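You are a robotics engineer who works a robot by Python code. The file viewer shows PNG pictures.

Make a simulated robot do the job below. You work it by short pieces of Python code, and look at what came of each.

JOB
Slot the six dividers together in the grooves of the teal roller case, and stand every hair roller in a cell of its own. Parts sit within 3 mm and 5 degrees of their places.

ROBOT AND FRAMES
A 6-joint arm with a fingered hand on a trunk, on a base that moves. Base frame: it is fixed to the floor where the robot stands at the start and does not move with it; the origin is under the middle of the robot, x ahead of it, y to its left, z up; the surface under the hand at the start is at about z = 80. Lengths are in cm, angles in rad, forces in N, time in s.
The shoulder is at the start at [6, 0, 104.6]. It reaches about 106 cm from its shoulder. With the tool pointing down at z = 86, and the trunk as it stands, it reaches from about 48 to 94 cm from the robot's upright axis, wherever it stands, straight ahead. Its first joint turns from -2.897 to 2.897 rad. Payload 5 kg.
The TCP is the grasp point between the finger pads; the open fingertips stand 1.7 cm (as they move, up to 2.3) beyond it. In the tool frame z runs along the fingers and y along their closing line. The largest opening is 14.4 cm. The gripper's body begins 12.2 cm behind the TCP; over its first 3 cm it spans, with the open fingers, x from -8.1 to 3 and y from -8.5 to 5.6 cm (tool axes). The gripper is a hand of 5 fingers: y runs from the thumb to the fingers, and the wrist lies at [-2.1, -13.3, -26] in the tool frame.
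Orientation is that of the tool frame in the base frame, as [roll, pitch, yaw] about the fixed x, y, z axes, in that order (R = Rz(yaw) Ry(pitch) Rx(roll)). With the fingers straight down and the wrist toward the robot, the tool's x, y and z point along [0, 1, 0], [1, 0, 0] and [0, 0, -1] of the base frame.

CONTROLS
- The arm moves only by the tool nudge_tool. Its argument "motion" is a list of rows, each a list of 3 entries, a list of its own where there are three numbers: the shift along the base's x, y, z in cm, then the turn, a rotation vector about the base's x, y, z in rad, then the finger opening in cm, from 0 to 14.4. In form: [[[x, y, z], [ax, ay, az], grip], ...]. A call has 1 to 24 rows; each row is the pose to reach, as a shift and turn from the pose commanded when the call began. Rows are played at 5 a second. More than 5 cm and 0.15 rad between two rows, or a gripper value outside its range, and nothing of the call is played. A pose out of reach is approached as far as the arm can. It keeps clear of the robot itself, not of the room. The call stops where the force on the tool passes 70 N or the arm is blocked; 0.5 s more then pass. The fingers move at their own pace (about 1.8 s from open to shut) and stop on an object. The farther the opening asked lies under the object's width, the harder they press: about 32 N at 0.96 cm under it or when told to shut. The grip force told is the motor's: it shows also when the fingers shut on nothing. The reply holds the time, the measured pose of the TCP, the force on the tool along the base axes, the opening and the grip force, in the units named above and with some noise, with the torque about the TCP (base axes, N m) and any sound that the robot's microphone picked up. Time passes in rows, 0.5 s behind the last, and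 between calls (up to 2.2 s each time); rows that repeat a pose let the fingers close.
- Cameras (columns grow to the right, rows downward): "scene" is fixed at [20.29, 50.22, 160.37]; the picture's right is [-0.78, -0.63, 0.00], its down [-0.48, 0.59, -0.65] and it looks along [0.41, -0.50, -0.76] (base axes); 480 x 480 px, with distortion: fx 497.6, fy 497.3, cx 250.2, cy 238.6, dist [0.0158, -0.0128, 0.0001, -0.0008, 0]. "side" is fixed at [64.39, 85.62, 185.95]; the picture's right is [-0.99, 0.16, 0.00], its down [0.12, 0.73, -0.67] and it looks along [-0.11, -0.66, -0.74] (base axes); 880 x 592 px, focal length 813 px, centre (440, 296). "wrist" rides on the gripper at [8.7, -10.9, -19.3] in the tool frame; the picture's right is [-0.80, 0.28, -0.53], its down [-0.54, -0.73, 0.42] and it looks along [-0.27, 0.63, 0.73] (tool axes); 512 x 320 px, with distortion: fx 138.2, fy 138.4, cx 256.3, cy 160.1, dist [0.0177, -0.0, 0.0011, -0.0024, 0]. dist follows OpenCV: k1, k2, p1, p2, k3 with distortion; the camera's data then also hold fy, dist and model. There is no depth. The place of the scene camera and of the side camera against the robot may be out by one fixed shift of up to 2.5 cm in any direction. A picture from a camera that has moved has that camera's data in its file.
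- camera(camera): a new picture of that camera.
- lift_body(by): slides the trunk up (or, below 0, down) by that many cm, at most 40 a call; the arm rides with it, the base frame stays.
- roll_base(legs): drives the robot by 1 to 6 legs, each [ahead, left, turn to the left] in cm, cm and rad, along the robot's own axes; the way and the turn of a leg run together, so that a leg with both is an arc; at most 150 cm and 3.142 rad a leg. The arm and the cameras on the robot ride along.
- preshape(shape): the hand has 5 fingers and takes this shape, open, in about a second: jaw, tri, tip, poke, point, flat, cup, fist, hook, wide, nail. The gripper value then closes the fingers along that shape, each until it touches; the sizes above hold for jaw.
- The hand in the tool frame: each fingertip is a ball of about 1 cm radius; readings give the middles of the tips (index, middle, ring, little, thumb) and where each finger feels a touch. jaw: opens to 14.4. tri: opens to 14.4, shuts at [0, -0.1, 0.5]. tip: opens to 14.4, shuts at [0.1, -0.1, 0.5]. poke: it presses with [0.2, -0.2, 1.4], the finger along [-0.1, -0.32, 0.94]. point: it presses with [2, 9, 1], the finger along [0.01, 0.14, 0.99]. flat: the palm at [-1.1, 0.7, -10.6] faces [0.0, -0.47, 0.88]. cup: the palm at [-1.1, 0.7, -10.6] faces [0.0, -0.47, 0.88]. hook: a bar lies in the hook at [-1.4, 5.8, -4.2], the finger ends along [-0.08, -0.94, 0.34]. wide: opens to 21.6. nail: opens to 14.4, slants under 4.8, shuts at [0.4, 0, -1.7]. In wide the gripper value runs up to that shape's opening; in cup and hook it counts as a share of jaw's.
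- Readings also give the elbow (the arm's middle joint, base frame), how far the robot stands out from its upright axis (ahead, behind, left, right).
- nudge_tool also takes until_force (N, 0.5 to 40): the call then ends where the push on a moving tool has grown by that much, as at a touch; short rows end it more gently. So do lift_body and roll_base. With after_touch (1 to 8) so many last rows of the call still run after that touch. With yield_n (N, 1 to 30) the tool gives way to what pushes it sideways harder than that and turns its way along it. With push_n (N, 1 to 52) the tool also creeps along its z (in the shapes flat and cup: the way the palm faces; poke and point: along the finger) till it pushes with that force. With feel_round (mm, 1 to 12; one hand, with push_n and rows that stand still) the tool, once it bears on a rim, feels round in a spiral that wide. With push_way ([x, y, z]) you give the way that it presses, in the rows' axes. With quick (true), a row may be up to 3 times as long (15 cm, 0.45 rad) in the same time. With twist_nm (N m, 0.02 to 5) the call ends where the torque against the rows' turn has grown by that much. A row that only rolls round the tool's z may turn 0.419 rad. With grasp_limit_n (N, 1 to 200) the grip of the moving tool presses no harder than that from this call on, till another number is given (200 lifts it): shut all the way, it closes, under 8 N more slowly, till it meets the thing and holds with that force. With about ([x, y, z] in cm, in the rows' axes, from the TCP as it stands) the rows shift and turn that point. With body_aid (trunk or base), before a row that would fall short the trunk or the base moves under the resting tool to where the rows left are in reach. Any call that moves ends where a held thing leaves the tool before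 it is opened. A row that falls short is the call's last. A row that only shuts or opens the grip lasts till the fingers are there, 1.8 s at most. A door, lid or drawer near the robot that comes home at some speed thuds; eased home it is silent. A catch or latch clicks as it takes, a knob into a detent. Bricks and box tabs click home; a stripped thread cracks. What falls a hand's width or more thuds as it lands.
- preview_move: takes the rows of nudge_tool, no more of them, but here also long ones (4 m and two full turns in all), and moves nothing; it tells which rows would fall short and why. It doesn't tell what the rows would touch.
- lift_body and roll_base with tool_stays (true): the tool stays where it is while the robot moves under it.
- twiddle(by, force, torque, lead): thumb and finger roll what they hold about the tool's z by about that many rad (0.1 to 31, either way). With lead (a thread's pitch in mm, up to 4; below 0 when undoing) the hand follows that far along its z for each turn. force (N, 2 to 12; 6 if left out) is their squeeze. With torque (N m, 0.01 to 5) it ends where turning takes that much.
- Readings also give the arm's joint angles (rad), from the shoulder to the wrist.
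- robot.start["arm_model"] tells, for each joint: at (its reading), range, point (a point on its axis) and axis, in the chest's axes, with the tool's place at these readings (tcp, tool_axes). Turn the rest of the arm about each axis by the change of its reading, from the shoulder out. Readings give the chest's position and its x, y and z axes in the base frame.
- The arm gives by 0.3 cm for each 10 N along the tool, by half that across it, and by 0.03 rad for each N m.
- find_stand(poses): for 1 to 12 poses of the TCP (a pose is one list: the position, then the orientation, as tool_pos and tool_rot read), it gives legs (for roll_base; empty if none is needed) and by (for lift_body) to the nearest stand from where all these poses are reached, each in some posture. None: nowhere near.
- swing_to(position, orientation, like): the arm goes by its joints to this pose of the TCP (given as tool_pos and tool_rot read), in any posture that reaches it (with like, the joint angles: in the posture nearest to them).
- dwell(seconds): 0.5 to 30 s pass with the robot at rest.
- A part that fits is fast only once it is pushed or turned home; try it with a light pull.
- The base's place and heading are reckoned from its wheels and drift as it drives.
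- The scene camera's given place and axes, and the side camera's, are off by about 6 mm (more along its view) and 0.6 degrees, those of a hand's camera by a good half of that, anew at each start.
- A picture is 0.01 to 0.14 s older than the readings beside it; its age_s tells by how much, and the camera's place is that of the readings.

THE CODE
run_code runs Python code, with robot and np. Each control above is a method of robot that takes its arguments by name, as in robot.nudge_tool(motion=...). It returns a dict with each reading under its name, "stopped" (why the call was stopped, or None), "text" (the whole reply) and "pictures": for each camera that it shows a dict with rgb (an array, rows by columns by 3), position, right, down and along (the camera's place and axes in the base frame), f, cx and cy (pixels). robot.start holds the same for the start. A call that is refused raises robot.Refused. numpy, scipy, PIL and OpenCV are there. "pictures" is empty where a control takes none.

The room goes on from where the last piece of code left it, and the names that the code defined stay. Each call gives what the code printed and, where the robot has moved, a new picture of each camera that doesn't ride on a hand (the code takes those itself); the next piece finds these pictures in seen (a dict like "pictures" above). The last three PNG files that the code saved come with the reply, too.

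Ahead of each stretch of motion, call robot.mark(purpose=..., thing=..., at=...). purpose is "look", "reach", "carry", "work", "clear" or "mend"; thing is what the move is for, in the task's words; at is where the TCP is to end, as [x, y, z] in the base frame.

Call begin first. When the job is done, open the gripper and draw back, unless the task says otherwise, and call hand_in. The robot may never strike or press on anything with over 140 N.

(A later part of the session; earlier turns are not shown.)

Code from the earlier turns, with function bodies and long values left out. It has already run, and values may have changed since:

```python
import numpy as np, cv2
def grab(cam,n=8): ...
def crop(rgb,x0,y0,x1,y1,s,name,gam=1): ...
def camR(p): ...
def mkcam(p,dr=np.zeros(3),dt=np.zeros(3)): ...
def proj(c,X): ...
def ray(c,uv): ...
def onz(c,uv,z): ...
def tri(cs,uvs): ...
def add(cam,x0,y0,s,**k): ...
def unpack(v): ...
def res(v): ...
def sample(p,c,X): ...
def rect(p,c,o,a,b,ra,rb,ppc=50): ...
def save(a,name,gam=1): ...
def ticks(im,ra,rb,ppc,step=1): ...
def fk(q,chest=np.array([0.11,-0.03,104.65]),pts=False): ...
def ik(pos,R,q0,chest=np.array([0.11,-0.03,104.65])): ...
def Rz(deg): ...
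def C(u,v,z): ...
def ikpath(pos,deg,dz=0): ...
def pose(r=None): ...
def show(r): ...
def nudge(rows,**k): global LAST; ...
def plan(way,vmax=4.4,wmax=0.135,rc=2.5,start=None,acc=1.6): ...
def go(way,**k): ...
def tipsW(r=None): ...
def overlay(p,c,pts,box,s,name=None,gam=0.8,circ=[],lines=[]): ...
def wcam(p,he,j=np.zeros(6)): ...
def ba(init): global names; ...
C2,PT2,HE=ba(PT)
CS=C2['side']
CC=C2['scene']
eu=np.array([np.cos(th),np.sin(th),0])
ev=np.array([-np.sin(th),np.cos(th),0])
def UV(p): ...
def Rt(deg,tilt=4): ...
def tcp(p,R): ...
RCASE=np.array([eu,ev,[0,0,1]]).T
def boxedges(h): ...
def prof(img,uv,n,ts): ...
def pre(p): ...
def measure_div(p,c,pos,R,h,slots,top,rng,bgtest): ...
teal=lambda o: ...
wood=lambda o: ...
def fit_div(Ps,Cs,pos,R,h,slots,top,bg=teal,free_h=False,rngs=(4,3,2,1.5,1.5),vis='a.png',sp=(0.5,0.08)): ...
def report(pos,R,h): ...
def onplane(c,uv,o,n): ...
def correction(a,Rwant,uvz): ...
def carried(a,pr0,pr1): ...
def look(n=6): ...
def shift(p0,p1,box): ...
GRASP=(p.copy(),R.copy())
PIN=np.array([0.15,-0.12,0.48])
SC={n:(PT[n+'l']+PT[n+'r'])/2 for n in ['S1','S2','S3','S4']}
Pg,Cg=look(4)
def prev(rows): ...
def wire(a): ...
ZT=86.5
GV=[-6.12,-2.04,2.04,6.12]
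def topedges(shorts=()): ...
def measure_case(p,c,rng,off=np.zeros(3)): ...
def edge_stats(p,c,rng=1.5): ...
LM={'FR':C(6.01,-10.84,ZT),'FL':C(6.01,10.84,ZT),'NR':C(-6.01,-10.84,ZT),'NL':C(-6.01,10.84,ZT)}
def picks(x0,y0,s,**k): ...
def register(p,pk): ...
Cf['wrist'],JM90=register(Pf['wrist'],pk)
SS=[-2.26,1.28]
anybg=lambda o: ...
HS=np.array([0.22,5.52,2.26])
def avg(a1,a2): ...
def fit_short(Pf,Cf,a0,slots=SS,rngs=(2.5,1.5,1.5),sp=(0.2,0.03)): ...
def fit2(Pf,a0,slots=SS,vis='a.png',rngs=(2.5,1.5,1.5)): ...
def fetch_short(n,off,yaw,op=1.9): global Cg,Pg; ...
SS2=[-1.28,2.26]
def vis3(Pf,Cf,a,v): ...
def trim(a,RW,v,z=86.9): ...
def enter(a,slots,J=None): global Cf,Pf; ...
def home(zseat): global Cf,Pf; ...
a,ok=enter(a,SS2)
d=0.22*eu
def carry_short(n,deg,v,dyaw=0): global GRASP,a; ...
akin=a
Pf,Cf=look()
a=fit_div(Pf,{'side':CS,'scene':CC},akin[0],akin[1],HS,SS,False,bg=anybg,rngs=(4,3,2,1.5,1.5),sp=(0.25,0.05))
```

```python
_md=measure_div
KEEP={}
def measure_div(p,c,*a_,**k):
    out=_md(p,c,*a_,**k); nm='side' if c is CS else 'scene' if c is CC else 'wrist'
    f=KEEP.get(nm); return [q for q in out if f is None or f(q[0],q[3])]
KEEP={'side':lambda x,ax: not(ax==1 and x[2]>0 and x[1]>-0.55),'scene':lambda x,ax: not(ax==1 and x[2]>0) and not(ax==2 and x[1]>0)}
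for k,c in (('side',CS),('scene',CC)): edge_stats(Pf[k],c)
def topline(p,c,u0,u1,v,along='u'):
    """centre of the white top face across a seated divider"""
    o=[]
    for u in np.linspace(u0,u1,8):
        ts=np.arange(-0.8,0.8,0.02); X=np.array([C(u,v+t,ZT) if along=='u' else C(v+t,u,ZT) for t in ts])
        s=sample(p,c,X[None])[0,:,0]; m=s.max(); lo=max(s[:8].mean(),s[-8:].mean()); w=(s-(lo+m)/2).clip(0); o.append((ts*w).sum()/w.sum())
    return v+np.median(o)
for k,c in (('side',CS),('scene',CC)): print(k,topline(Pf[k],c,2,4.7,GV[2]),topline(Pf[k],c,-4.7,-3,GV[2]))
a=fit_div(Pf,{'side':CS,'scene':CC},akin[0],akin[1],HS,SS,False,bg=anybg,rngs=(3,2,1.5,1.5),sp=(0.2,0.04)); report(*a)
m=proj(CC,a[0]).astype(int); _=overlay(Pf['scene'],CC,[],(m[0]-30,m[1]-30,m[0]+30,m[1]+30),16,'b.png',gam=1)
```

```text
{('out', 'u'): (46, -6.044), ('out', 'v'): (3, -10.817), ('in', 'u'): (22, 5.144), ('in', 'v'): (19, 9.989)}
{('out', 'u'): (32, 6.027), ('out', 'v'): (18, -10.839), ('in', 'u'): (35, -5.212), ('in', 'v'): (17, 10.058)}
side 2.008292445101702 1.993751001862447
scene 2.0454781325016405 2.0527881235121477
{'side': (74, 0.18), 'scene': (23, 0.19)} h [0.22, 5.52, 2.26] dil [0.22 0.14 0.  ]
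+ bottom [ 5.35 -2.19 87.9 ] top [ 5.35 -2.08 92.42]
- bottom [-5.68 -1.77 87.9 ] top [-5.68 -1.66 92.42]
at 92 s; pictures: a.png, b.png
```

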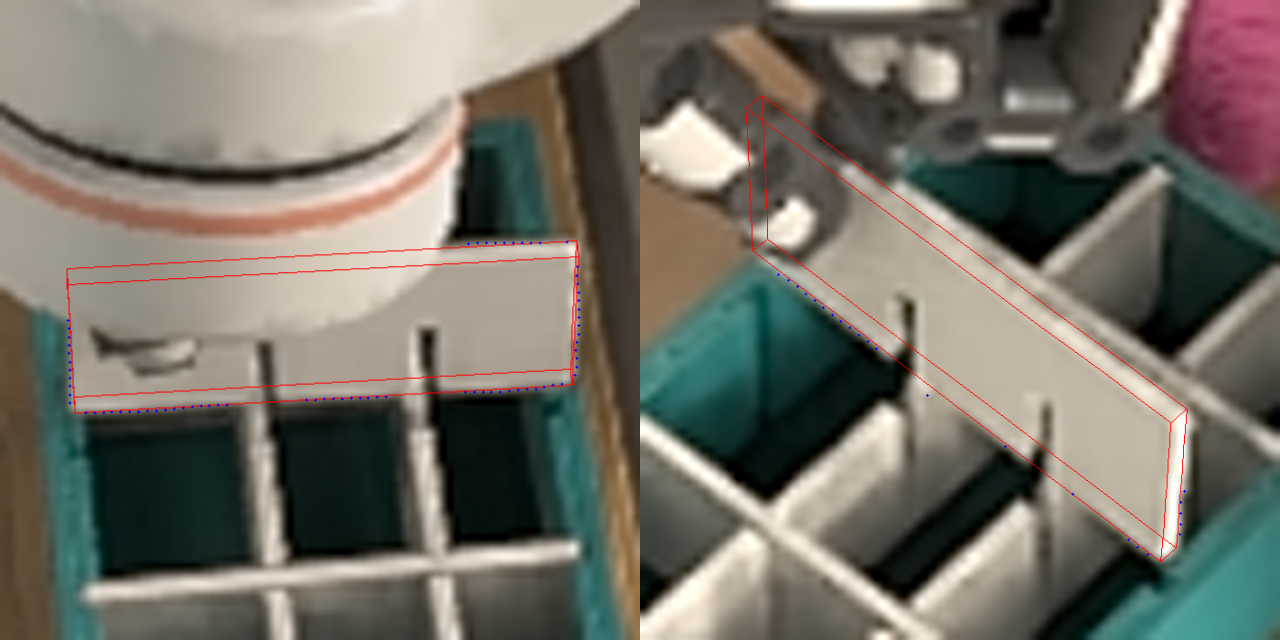

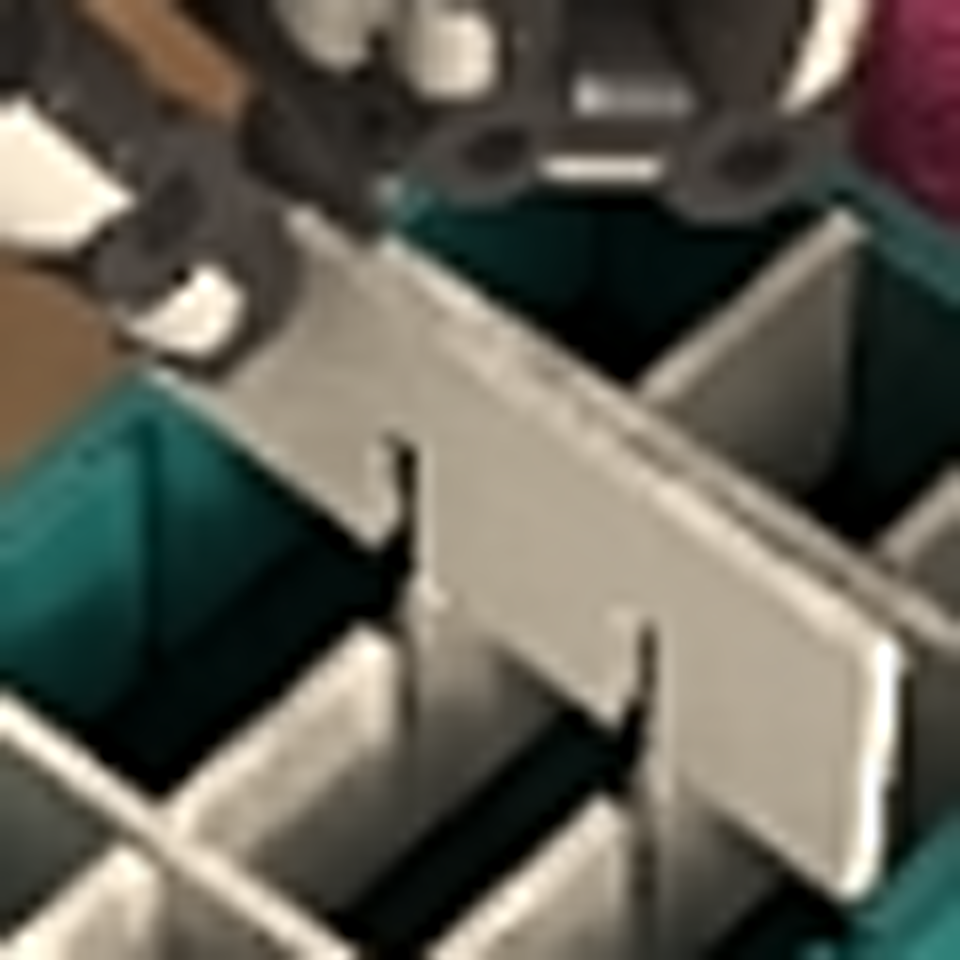

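```python
a=(a[0]+0.4*np.array([0,-0.11,-0.15]),a[1],a[2])
a0=trim(a,Rz(-90)@RCASE,GV[1],86.95)
Pf,Cf=look(); Cf['wrist']=wcam(Pf['wrist'],HE,JM90)
KEEP={'side':lambda x,ax: not(ax==1 and x[2]>0 and x[1]>-0.6),'scene':lambda x,ax: not(ax==1 and x[2]>0) and not(ax==2 and x[1]>0)}
a=fit_div(Pf,{'side':CS,'scene':CC},a0[0],a0[1],HS,SS,False,bg=anybg,rngs=(2,1.5,1.5),sp=(0.15,0.015)); report(*a)
vis3(Pf,Cf,a,GV[1])
```

```text
[ 0.17  0.02 -0.9 ] [ 1.44 -0.07  2.18]
t 93.3 pos [56.92, 5.68, 91.02] rot [3.058, 0.006, -0.116] F [-0.3, 0.2, -0.5] T [-0.01, -0.01, -0.03] open 0.22 grip 30.1 stop None
   idx [0.13, 0.89, 0.51] thumb [-0.03, -0.9, 0.25] q [-0.394, 0.316, 0.0, 1.574, -1.295, 2.025, 1.484] chest z 92.71
   > touch: [[0.21, 0.22, 0.4], -, -, -, [0.12, -0.09, 0.41]]
   > joints allow a turn about the tool's z of: [1.047, -3.84]
+ bottom [ 5.51 -1.88 87.07] top [ 5.5  -1.86 91.59]
- bottom [-5.53 -1.87 87.04] top [-5.54 -1.84 91.56]
{'side': (64, 0.13), 'scene': (28, 0.08)} h [0.22, 5.52, 2.26] dil [0.11 0.03 0.  ]
+ bottom [ 5.52 -1.77 87.07] top [ 5.47 -1.82 91.59]
- bottom [-5.52 -1.85 86.95] top [-5.57 -1.9  91.47]
at 93 s; pictures: scene, side, a.png, b.png, c.png
```

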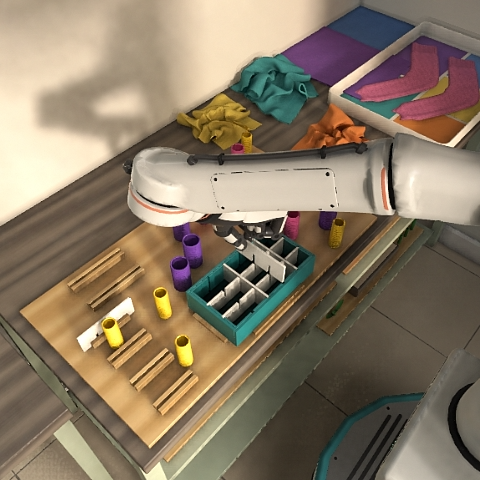

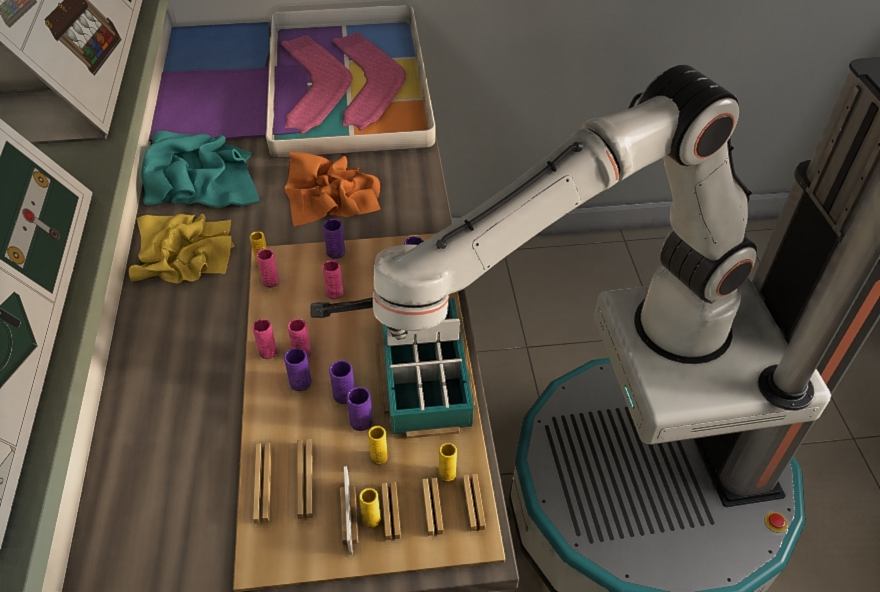

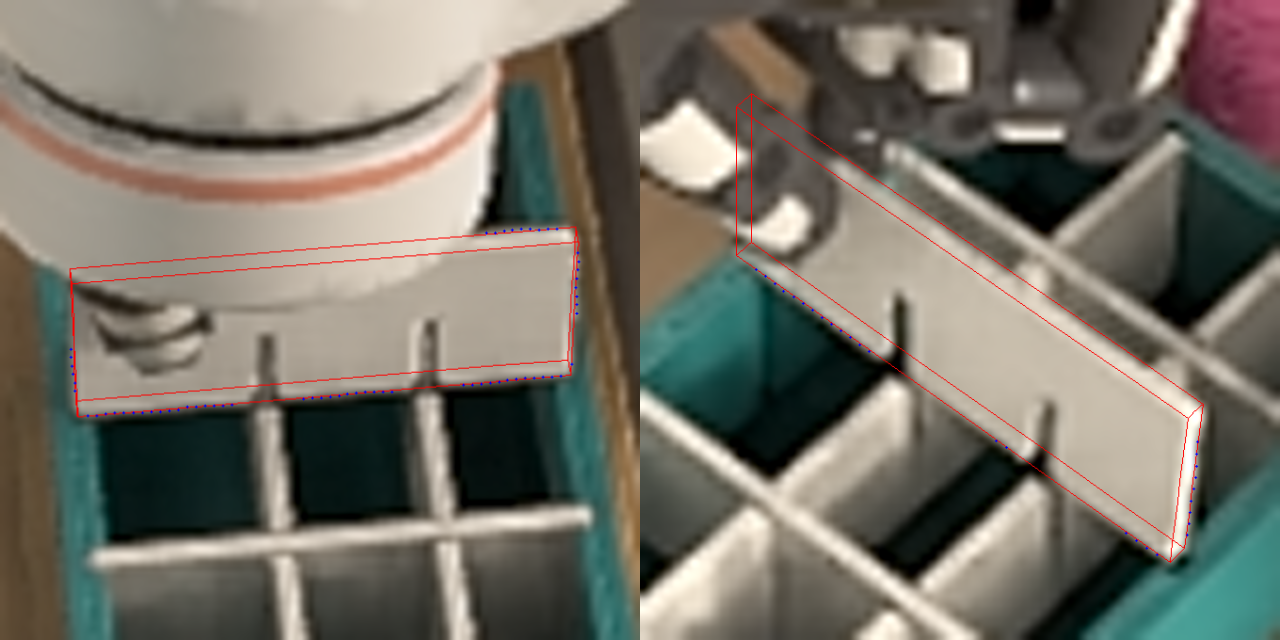

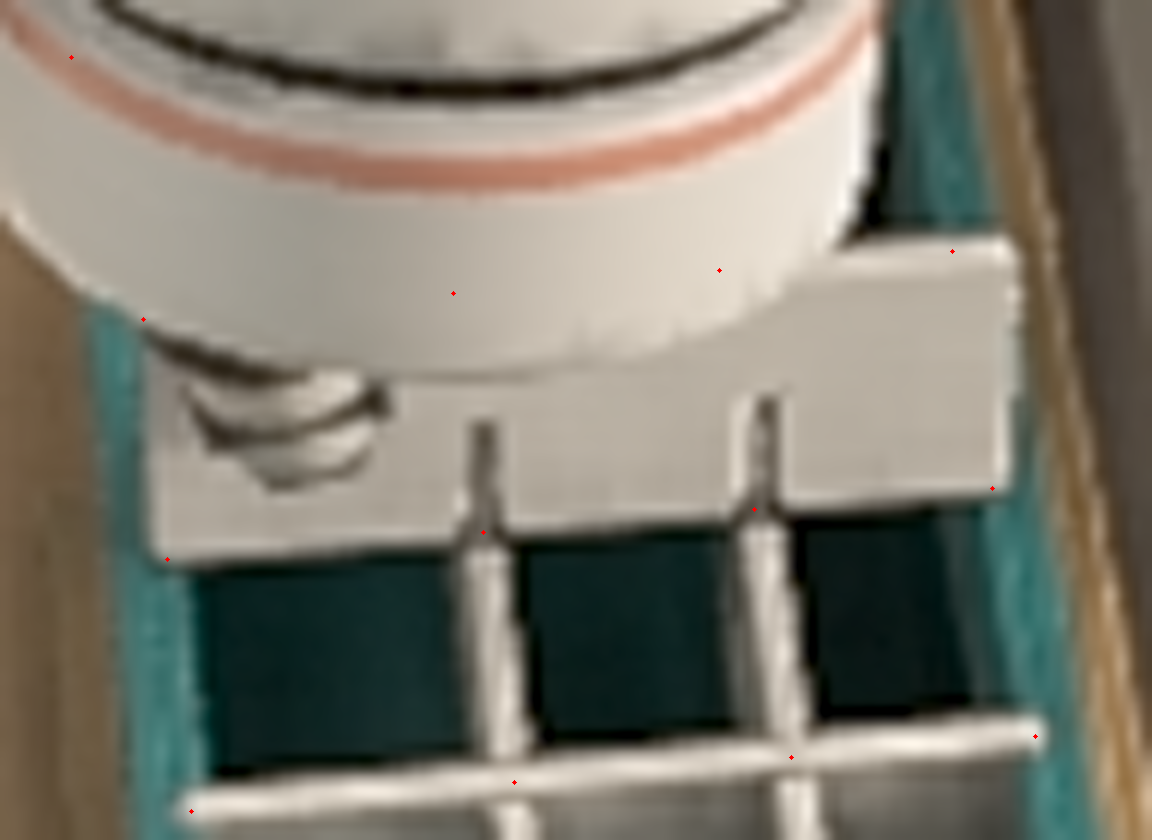

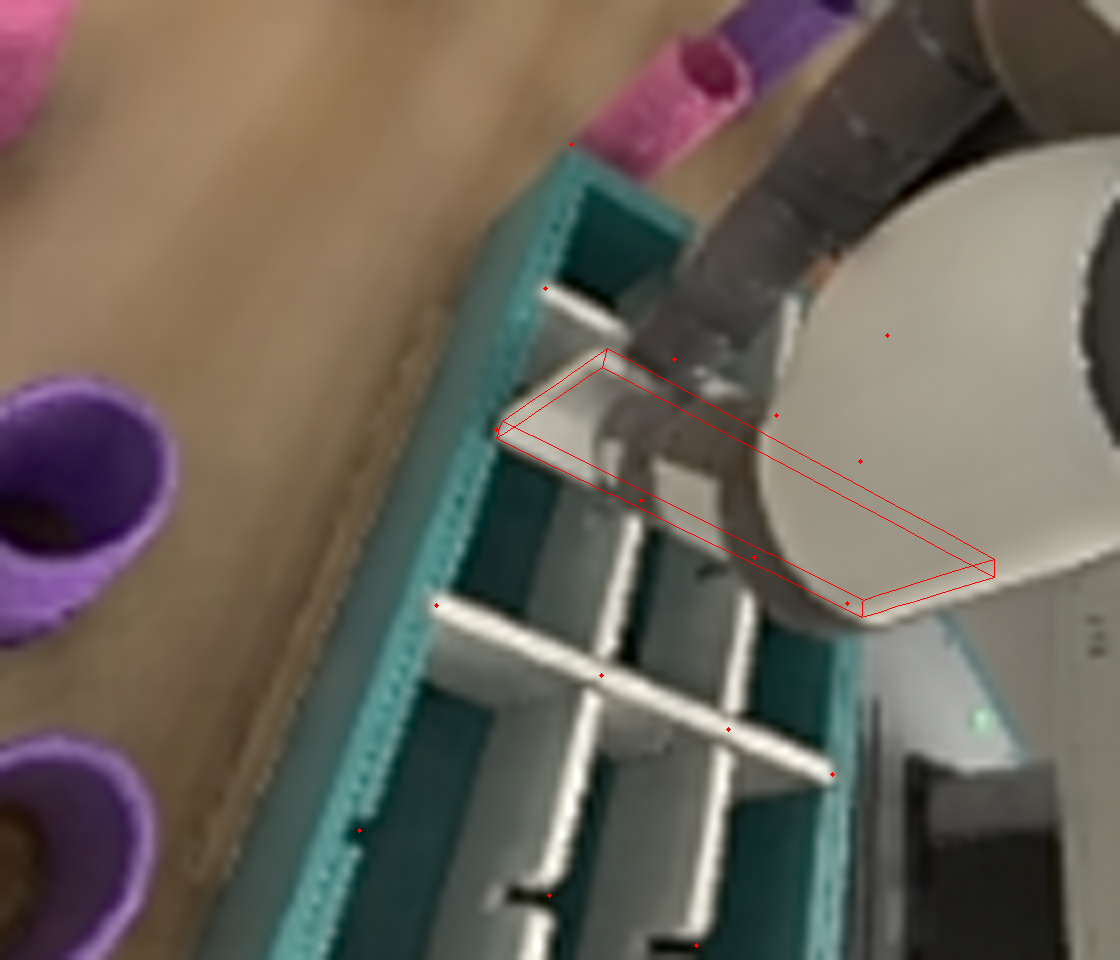

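```python
p,R=pose(); d=-0.15*ev
nudge([[d+[0,0,-z],[0,0,0],0] for z in (0.03,0.08,0.14,0.2,0.25)])
a0=carried(a,(p,R),pose()); report(*a0)
Pf,Cf=look(); Cf['wrist']=wcam(Pf['wrist'],HE,JM90)
a=fit_div(Pf,{'side':CS,'scene':CC},a0[0],a0[1],HS,SS,False,bg=anybg,rngs=(2,1.5,1.5),sp=(0.12,0.012)); report(*a)
m=proj(CS,C(0,GV[1],88.5)).astype(int); _=overlay(Pf['side'],CS,list(LM.values()),(m[0]-48,m[1]-35,m[0]+48,m[1]+35),12,'b.png',gam=.7)
```

```text
t 94.7 pos [56.86, 5.3, 90.78] rot [3.058, 0.006, -0.116] F [0.6, -0.5, 0.2] T [0.01, -0.02, -0.02] open 0.22 grip 29.9 stop None
   idx [0.13, 0.89, 0.51] thumb [-0.03, -0.9, 0.25] q [-0.391, 0.314, 0.0, 1.583, -1.29, 2.014, 1.489] chest z 92.71
   > touch: [[0.18, 0.18, 0.37], -, -, -, [0.09, -0.1, 0.33]]
   > joints allow a turn about the tool's z of: [1.047, -3.84]
+ bottom [ 5.48 -2.16 86.83] top [ 5.43 -2.21 91.35]
- bottom [-5.56 -2.23 86.71] top [-5.61 -2.28 91.23]
{'side': (65, 0.14), 'scene': (27, 0.07)} h [0.22, 5.52, 2.26] dil [0.08 0.   0.  ]
+ bottom [ 5.48 -2.   86.85] top [ 5.41 -2.07 91.37]
- bottom [-5.56 -2.07 86.67] top [-5.63 -2.14 91.18]
at 95 s; pictures: scene, side, a.png, b.png
```

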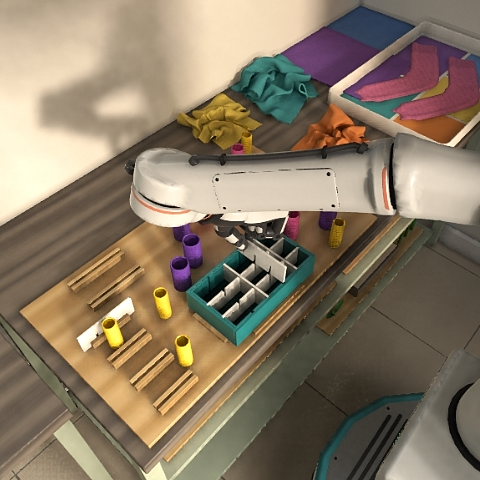

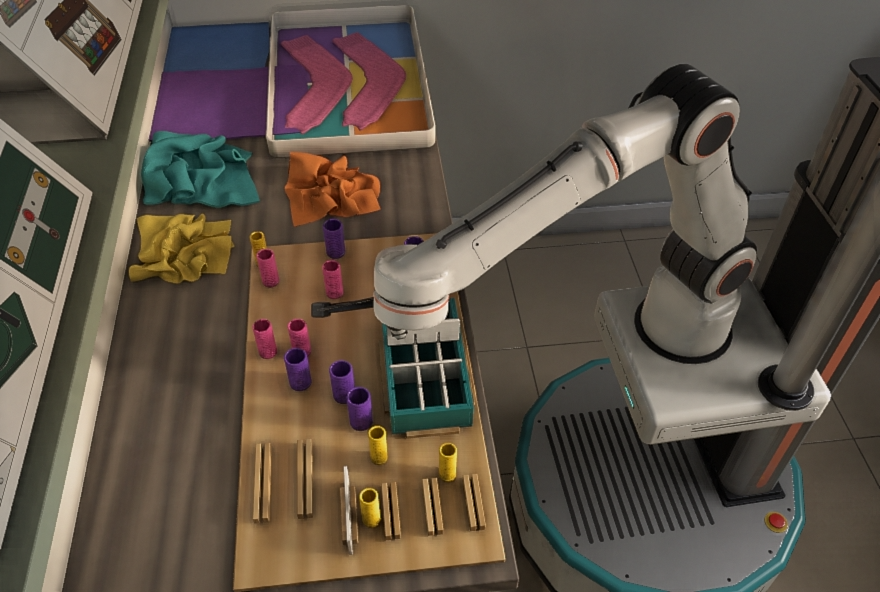

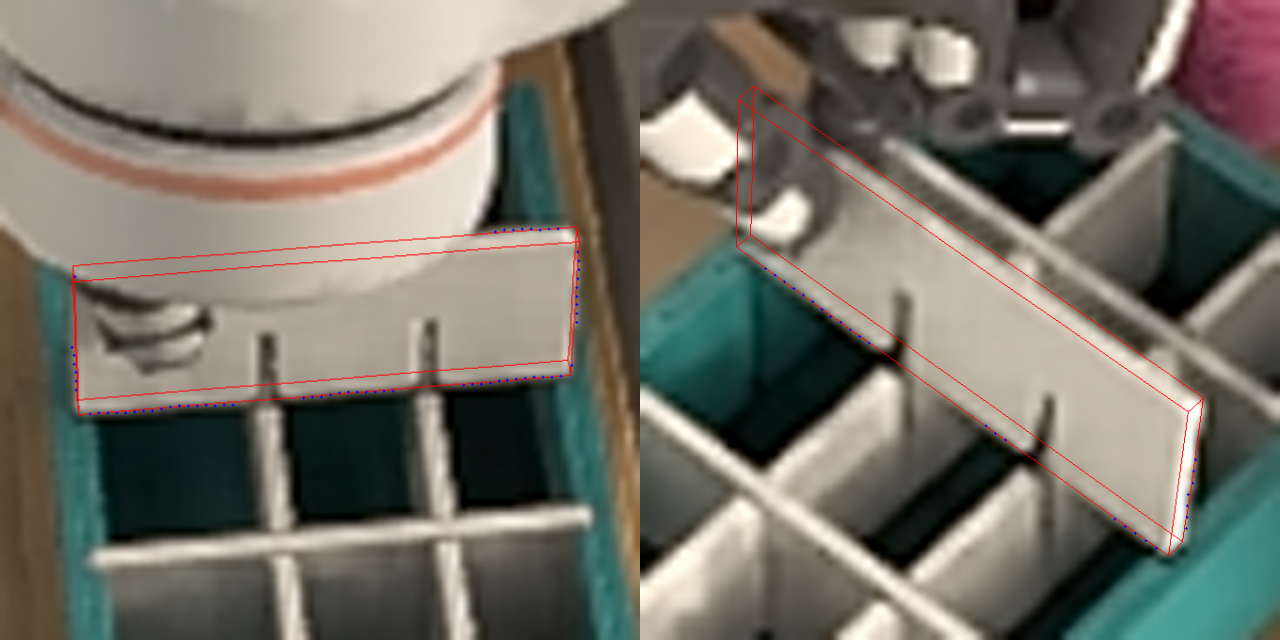

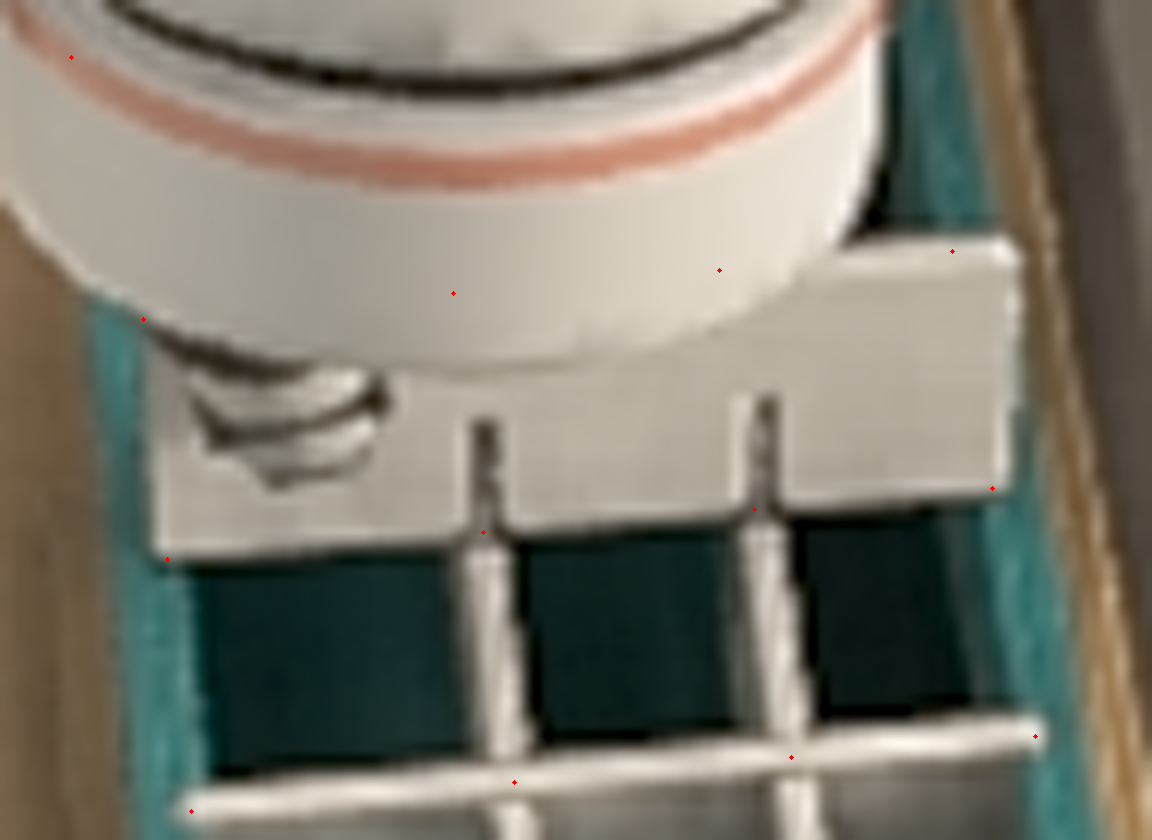

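```python
a,ok=enter(a,SS); print(ok)
m=proj(CS,C(0,GV[1],88.5)).astype(int); _=overlay(Pf['side'],CS,list(LM.values()),(m[0]-48,m[1]-35,m[0]+48,m[1]+35),12,'b.png',gam=.7)
```

```text
t 96.7 pos [56.96, 5.39, 89.41] rot [3.058, 0.006, -0.116] F [-0.2, 0.6, -0.1] T [-0.04, -0.01, -0.01] open 0.22 grip 29.8 stop None
   idx [0.13, 0.89, 0.51] thumb [-0.03, -0.9, 0.25] q [-0.393, 0.326, 0.0, 1.599, -1.271, 1.981, 1.524] chest z 92.71
   > touch: [[0.25, 0.14, 0.45], -, -, -, [0.08, -0.06, 0.34]]
   > joints allow a turn about the tool's z of: [2.094, -1.745]
+ bottom [ 5.58 -1.9  85.48] top [ 5.5  -1.98 90.  ]
- bottom [-5.46 -1.97 85.3 ] top [-5.53 -2.05 89.81]
{'side': (33, 0.19), 'scene': (30, 0.1)} h [0.22, 5.52, 2.26] dil [0.03 0.   0.  ]
+ bottom [ 5.59 -1.98 85.56] top [ 5.54 -2.03 90.08]
- bottom [-5.45 -2.03 85.43] top [-5.5  -2.08 89.95]
True
at 97 s; pictures: scene, side, a.png, b.png
```

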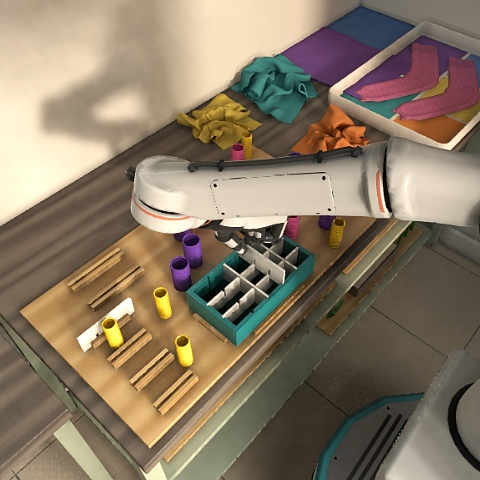

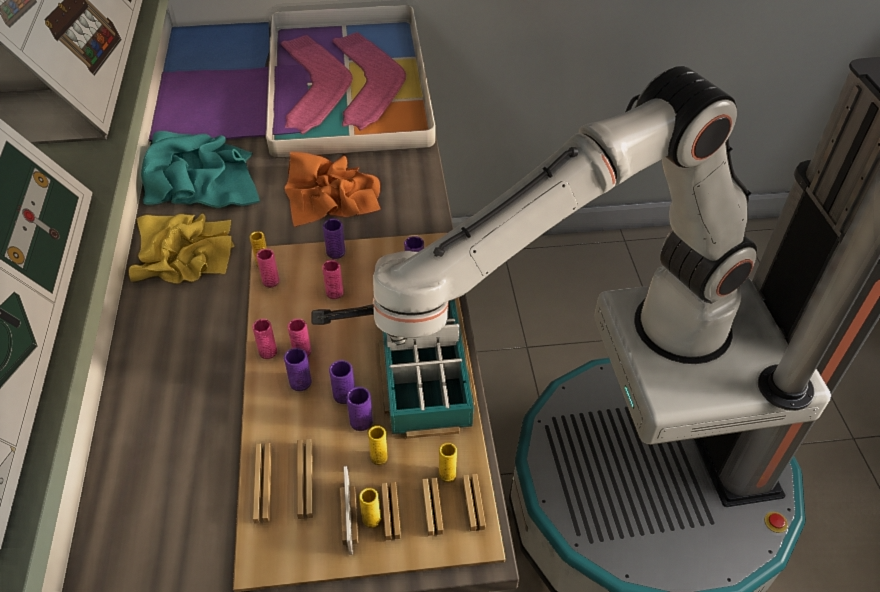

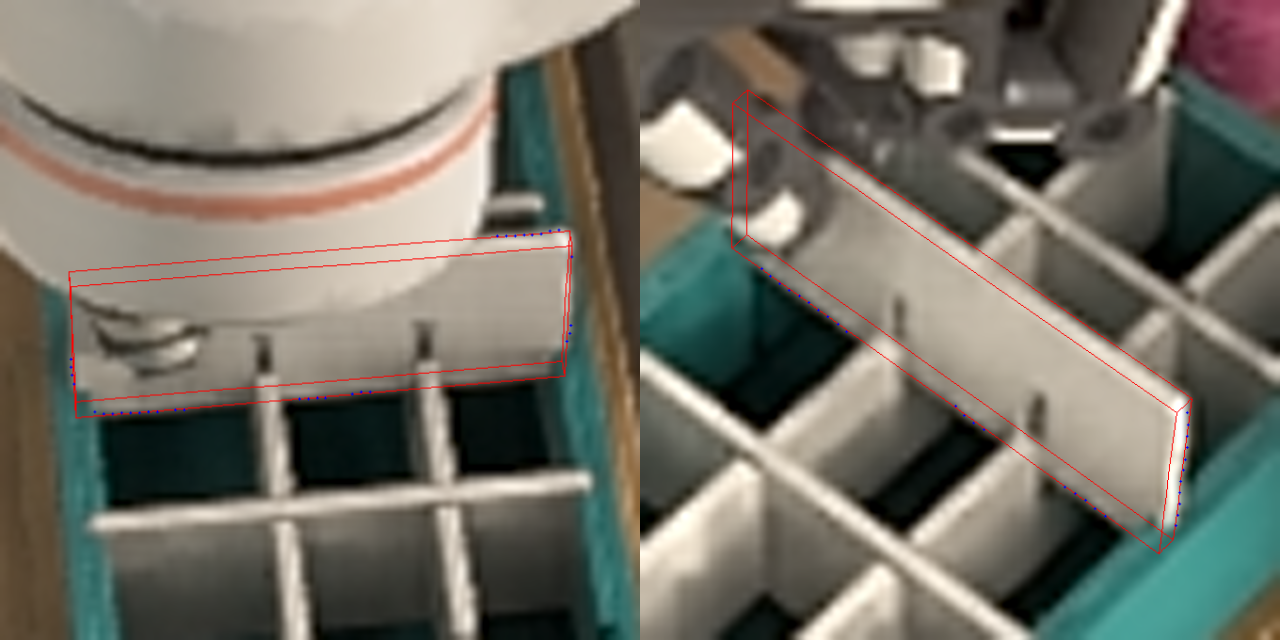

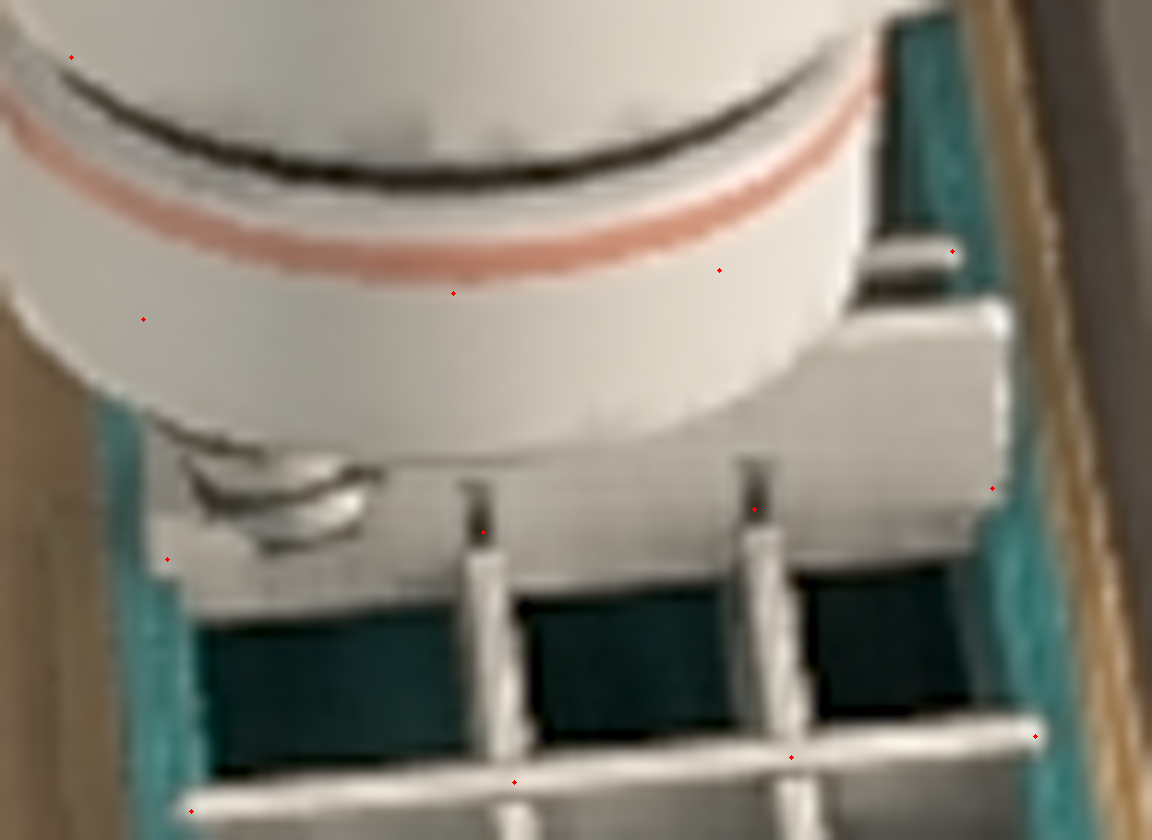

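```python
home(GRASP[0][2]+0.65)
_=overlay(Pf['scene'],CC,[],(215,210,325,320),9,'a.png',gam=.7)
```

```text
t 99.7 pos [56.99, 5.46, 86.07] rot [3.058, 0.006, -0.116] F [-0.4, -1.3, 0.3] T [0.01, -0.01, -0.03] open 0.22 grip 29.7 stop stopped in row 12: the force on the tool changed by as much as was asked; the commanded pose now lies on the row's line, as far along as the tool got
   idx [0.13, 0.89, 0.51] thumb [-0.03, -0.9, 0.25] q [-0.393, 0.354, 0.0, 1.642, -1.227, 1.897, 1.609] chest z 92.71
   > touch: [[0.16, 0.23, 0.4], -, -, -, [0.02, -0.12, 0.42]]
   > joints allow a turn about the tool's z of: [2.094, -1.571]
   > stopped in row 12: the force on the tool changed by as much as was asked; the commanded pose now lies on the row's line, as far along as the tool got
at 100 s; pictures: scene, side, b.png, c.png, a.png
```

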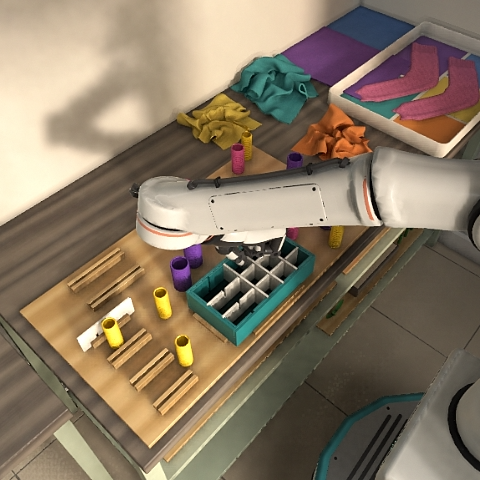

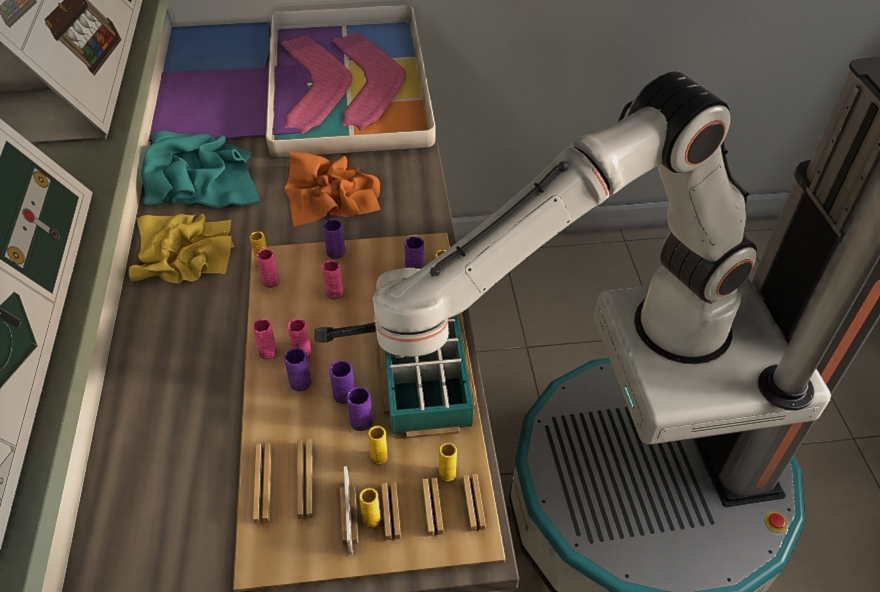

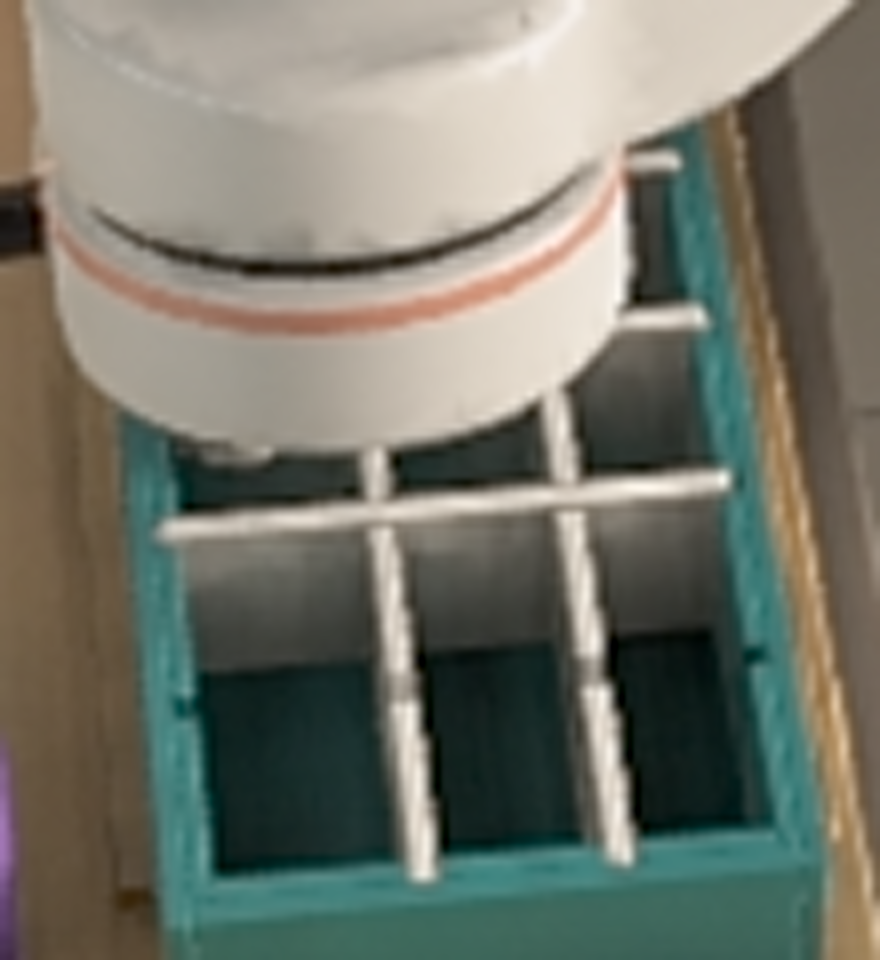

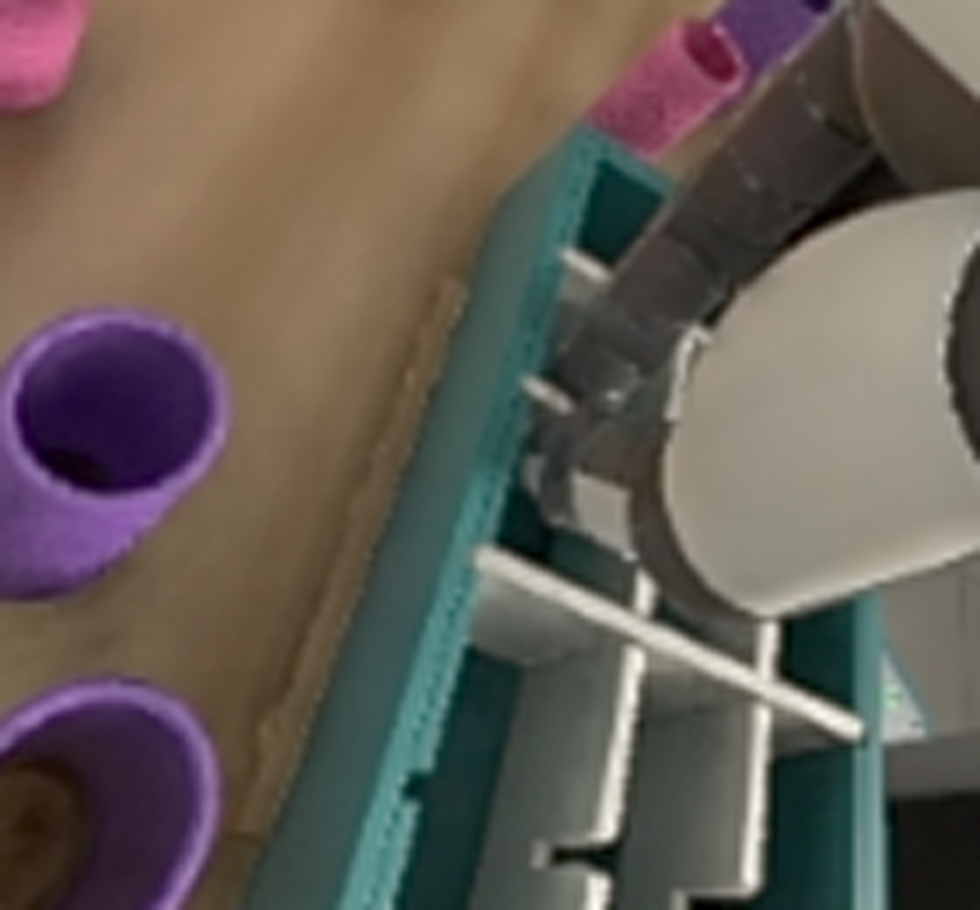

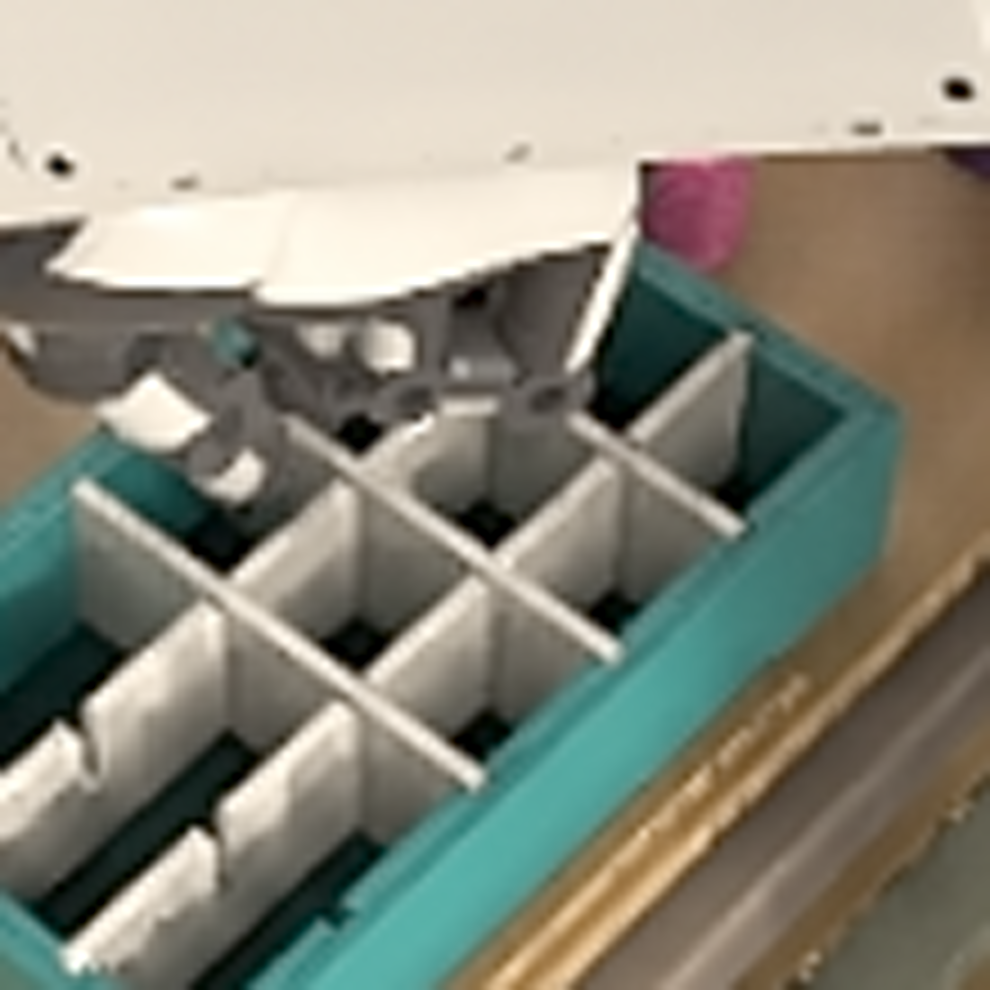

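```python
fetch_short('S4',-3.45,-2,op=1.7)
_=overlay(Pg['scene'],CC,[],(175,205,335,355),6,'c.png')
```

```text
t 100.8 pos [56.9, 5.55, 86.13] rot [3.058, 0.006, -0.116] F [1.6, 0.2, 0.1] T [-0.01, 0.03, -0.02] open 1.01 grip 0.1 stop None
   idx [0.2, 1.16, 0.39] thumb [0.0, -1.28, 0.39] q [-0.393, 0.353, 0.0, 1.646, -1.225, 1.895, 1.611] chest z 92.71
   > joints allow a turn about the tool's z of: [2.094, -1.571]
[67.28 27.11 85.44]
every row is in reach
t 104.8 pos [67.13, 26.9, 85.48] rot [3.043, -0.001, 1.491] F [0.0, 0.1, 0.4] T [0.0, 0.07, -0.01] open 1.27 grip 0.0 stop None
   idx [0.08, 1.8, 0.6] thumb [-0.05, -2.03, 0.53] q [-0.52, 0.288, 0.0, 1.759, -0.939, 0.677, 0.969] chest z 92.71
   > joints allow a turn about the tool's z of: [1.92, -0.349]
[14.75 19.65 85.06] [10.93 19.66 84.75] [12.98 20.   84.95]
at 105 s; pictures: scene, side, a.png, b.png, c.png
```

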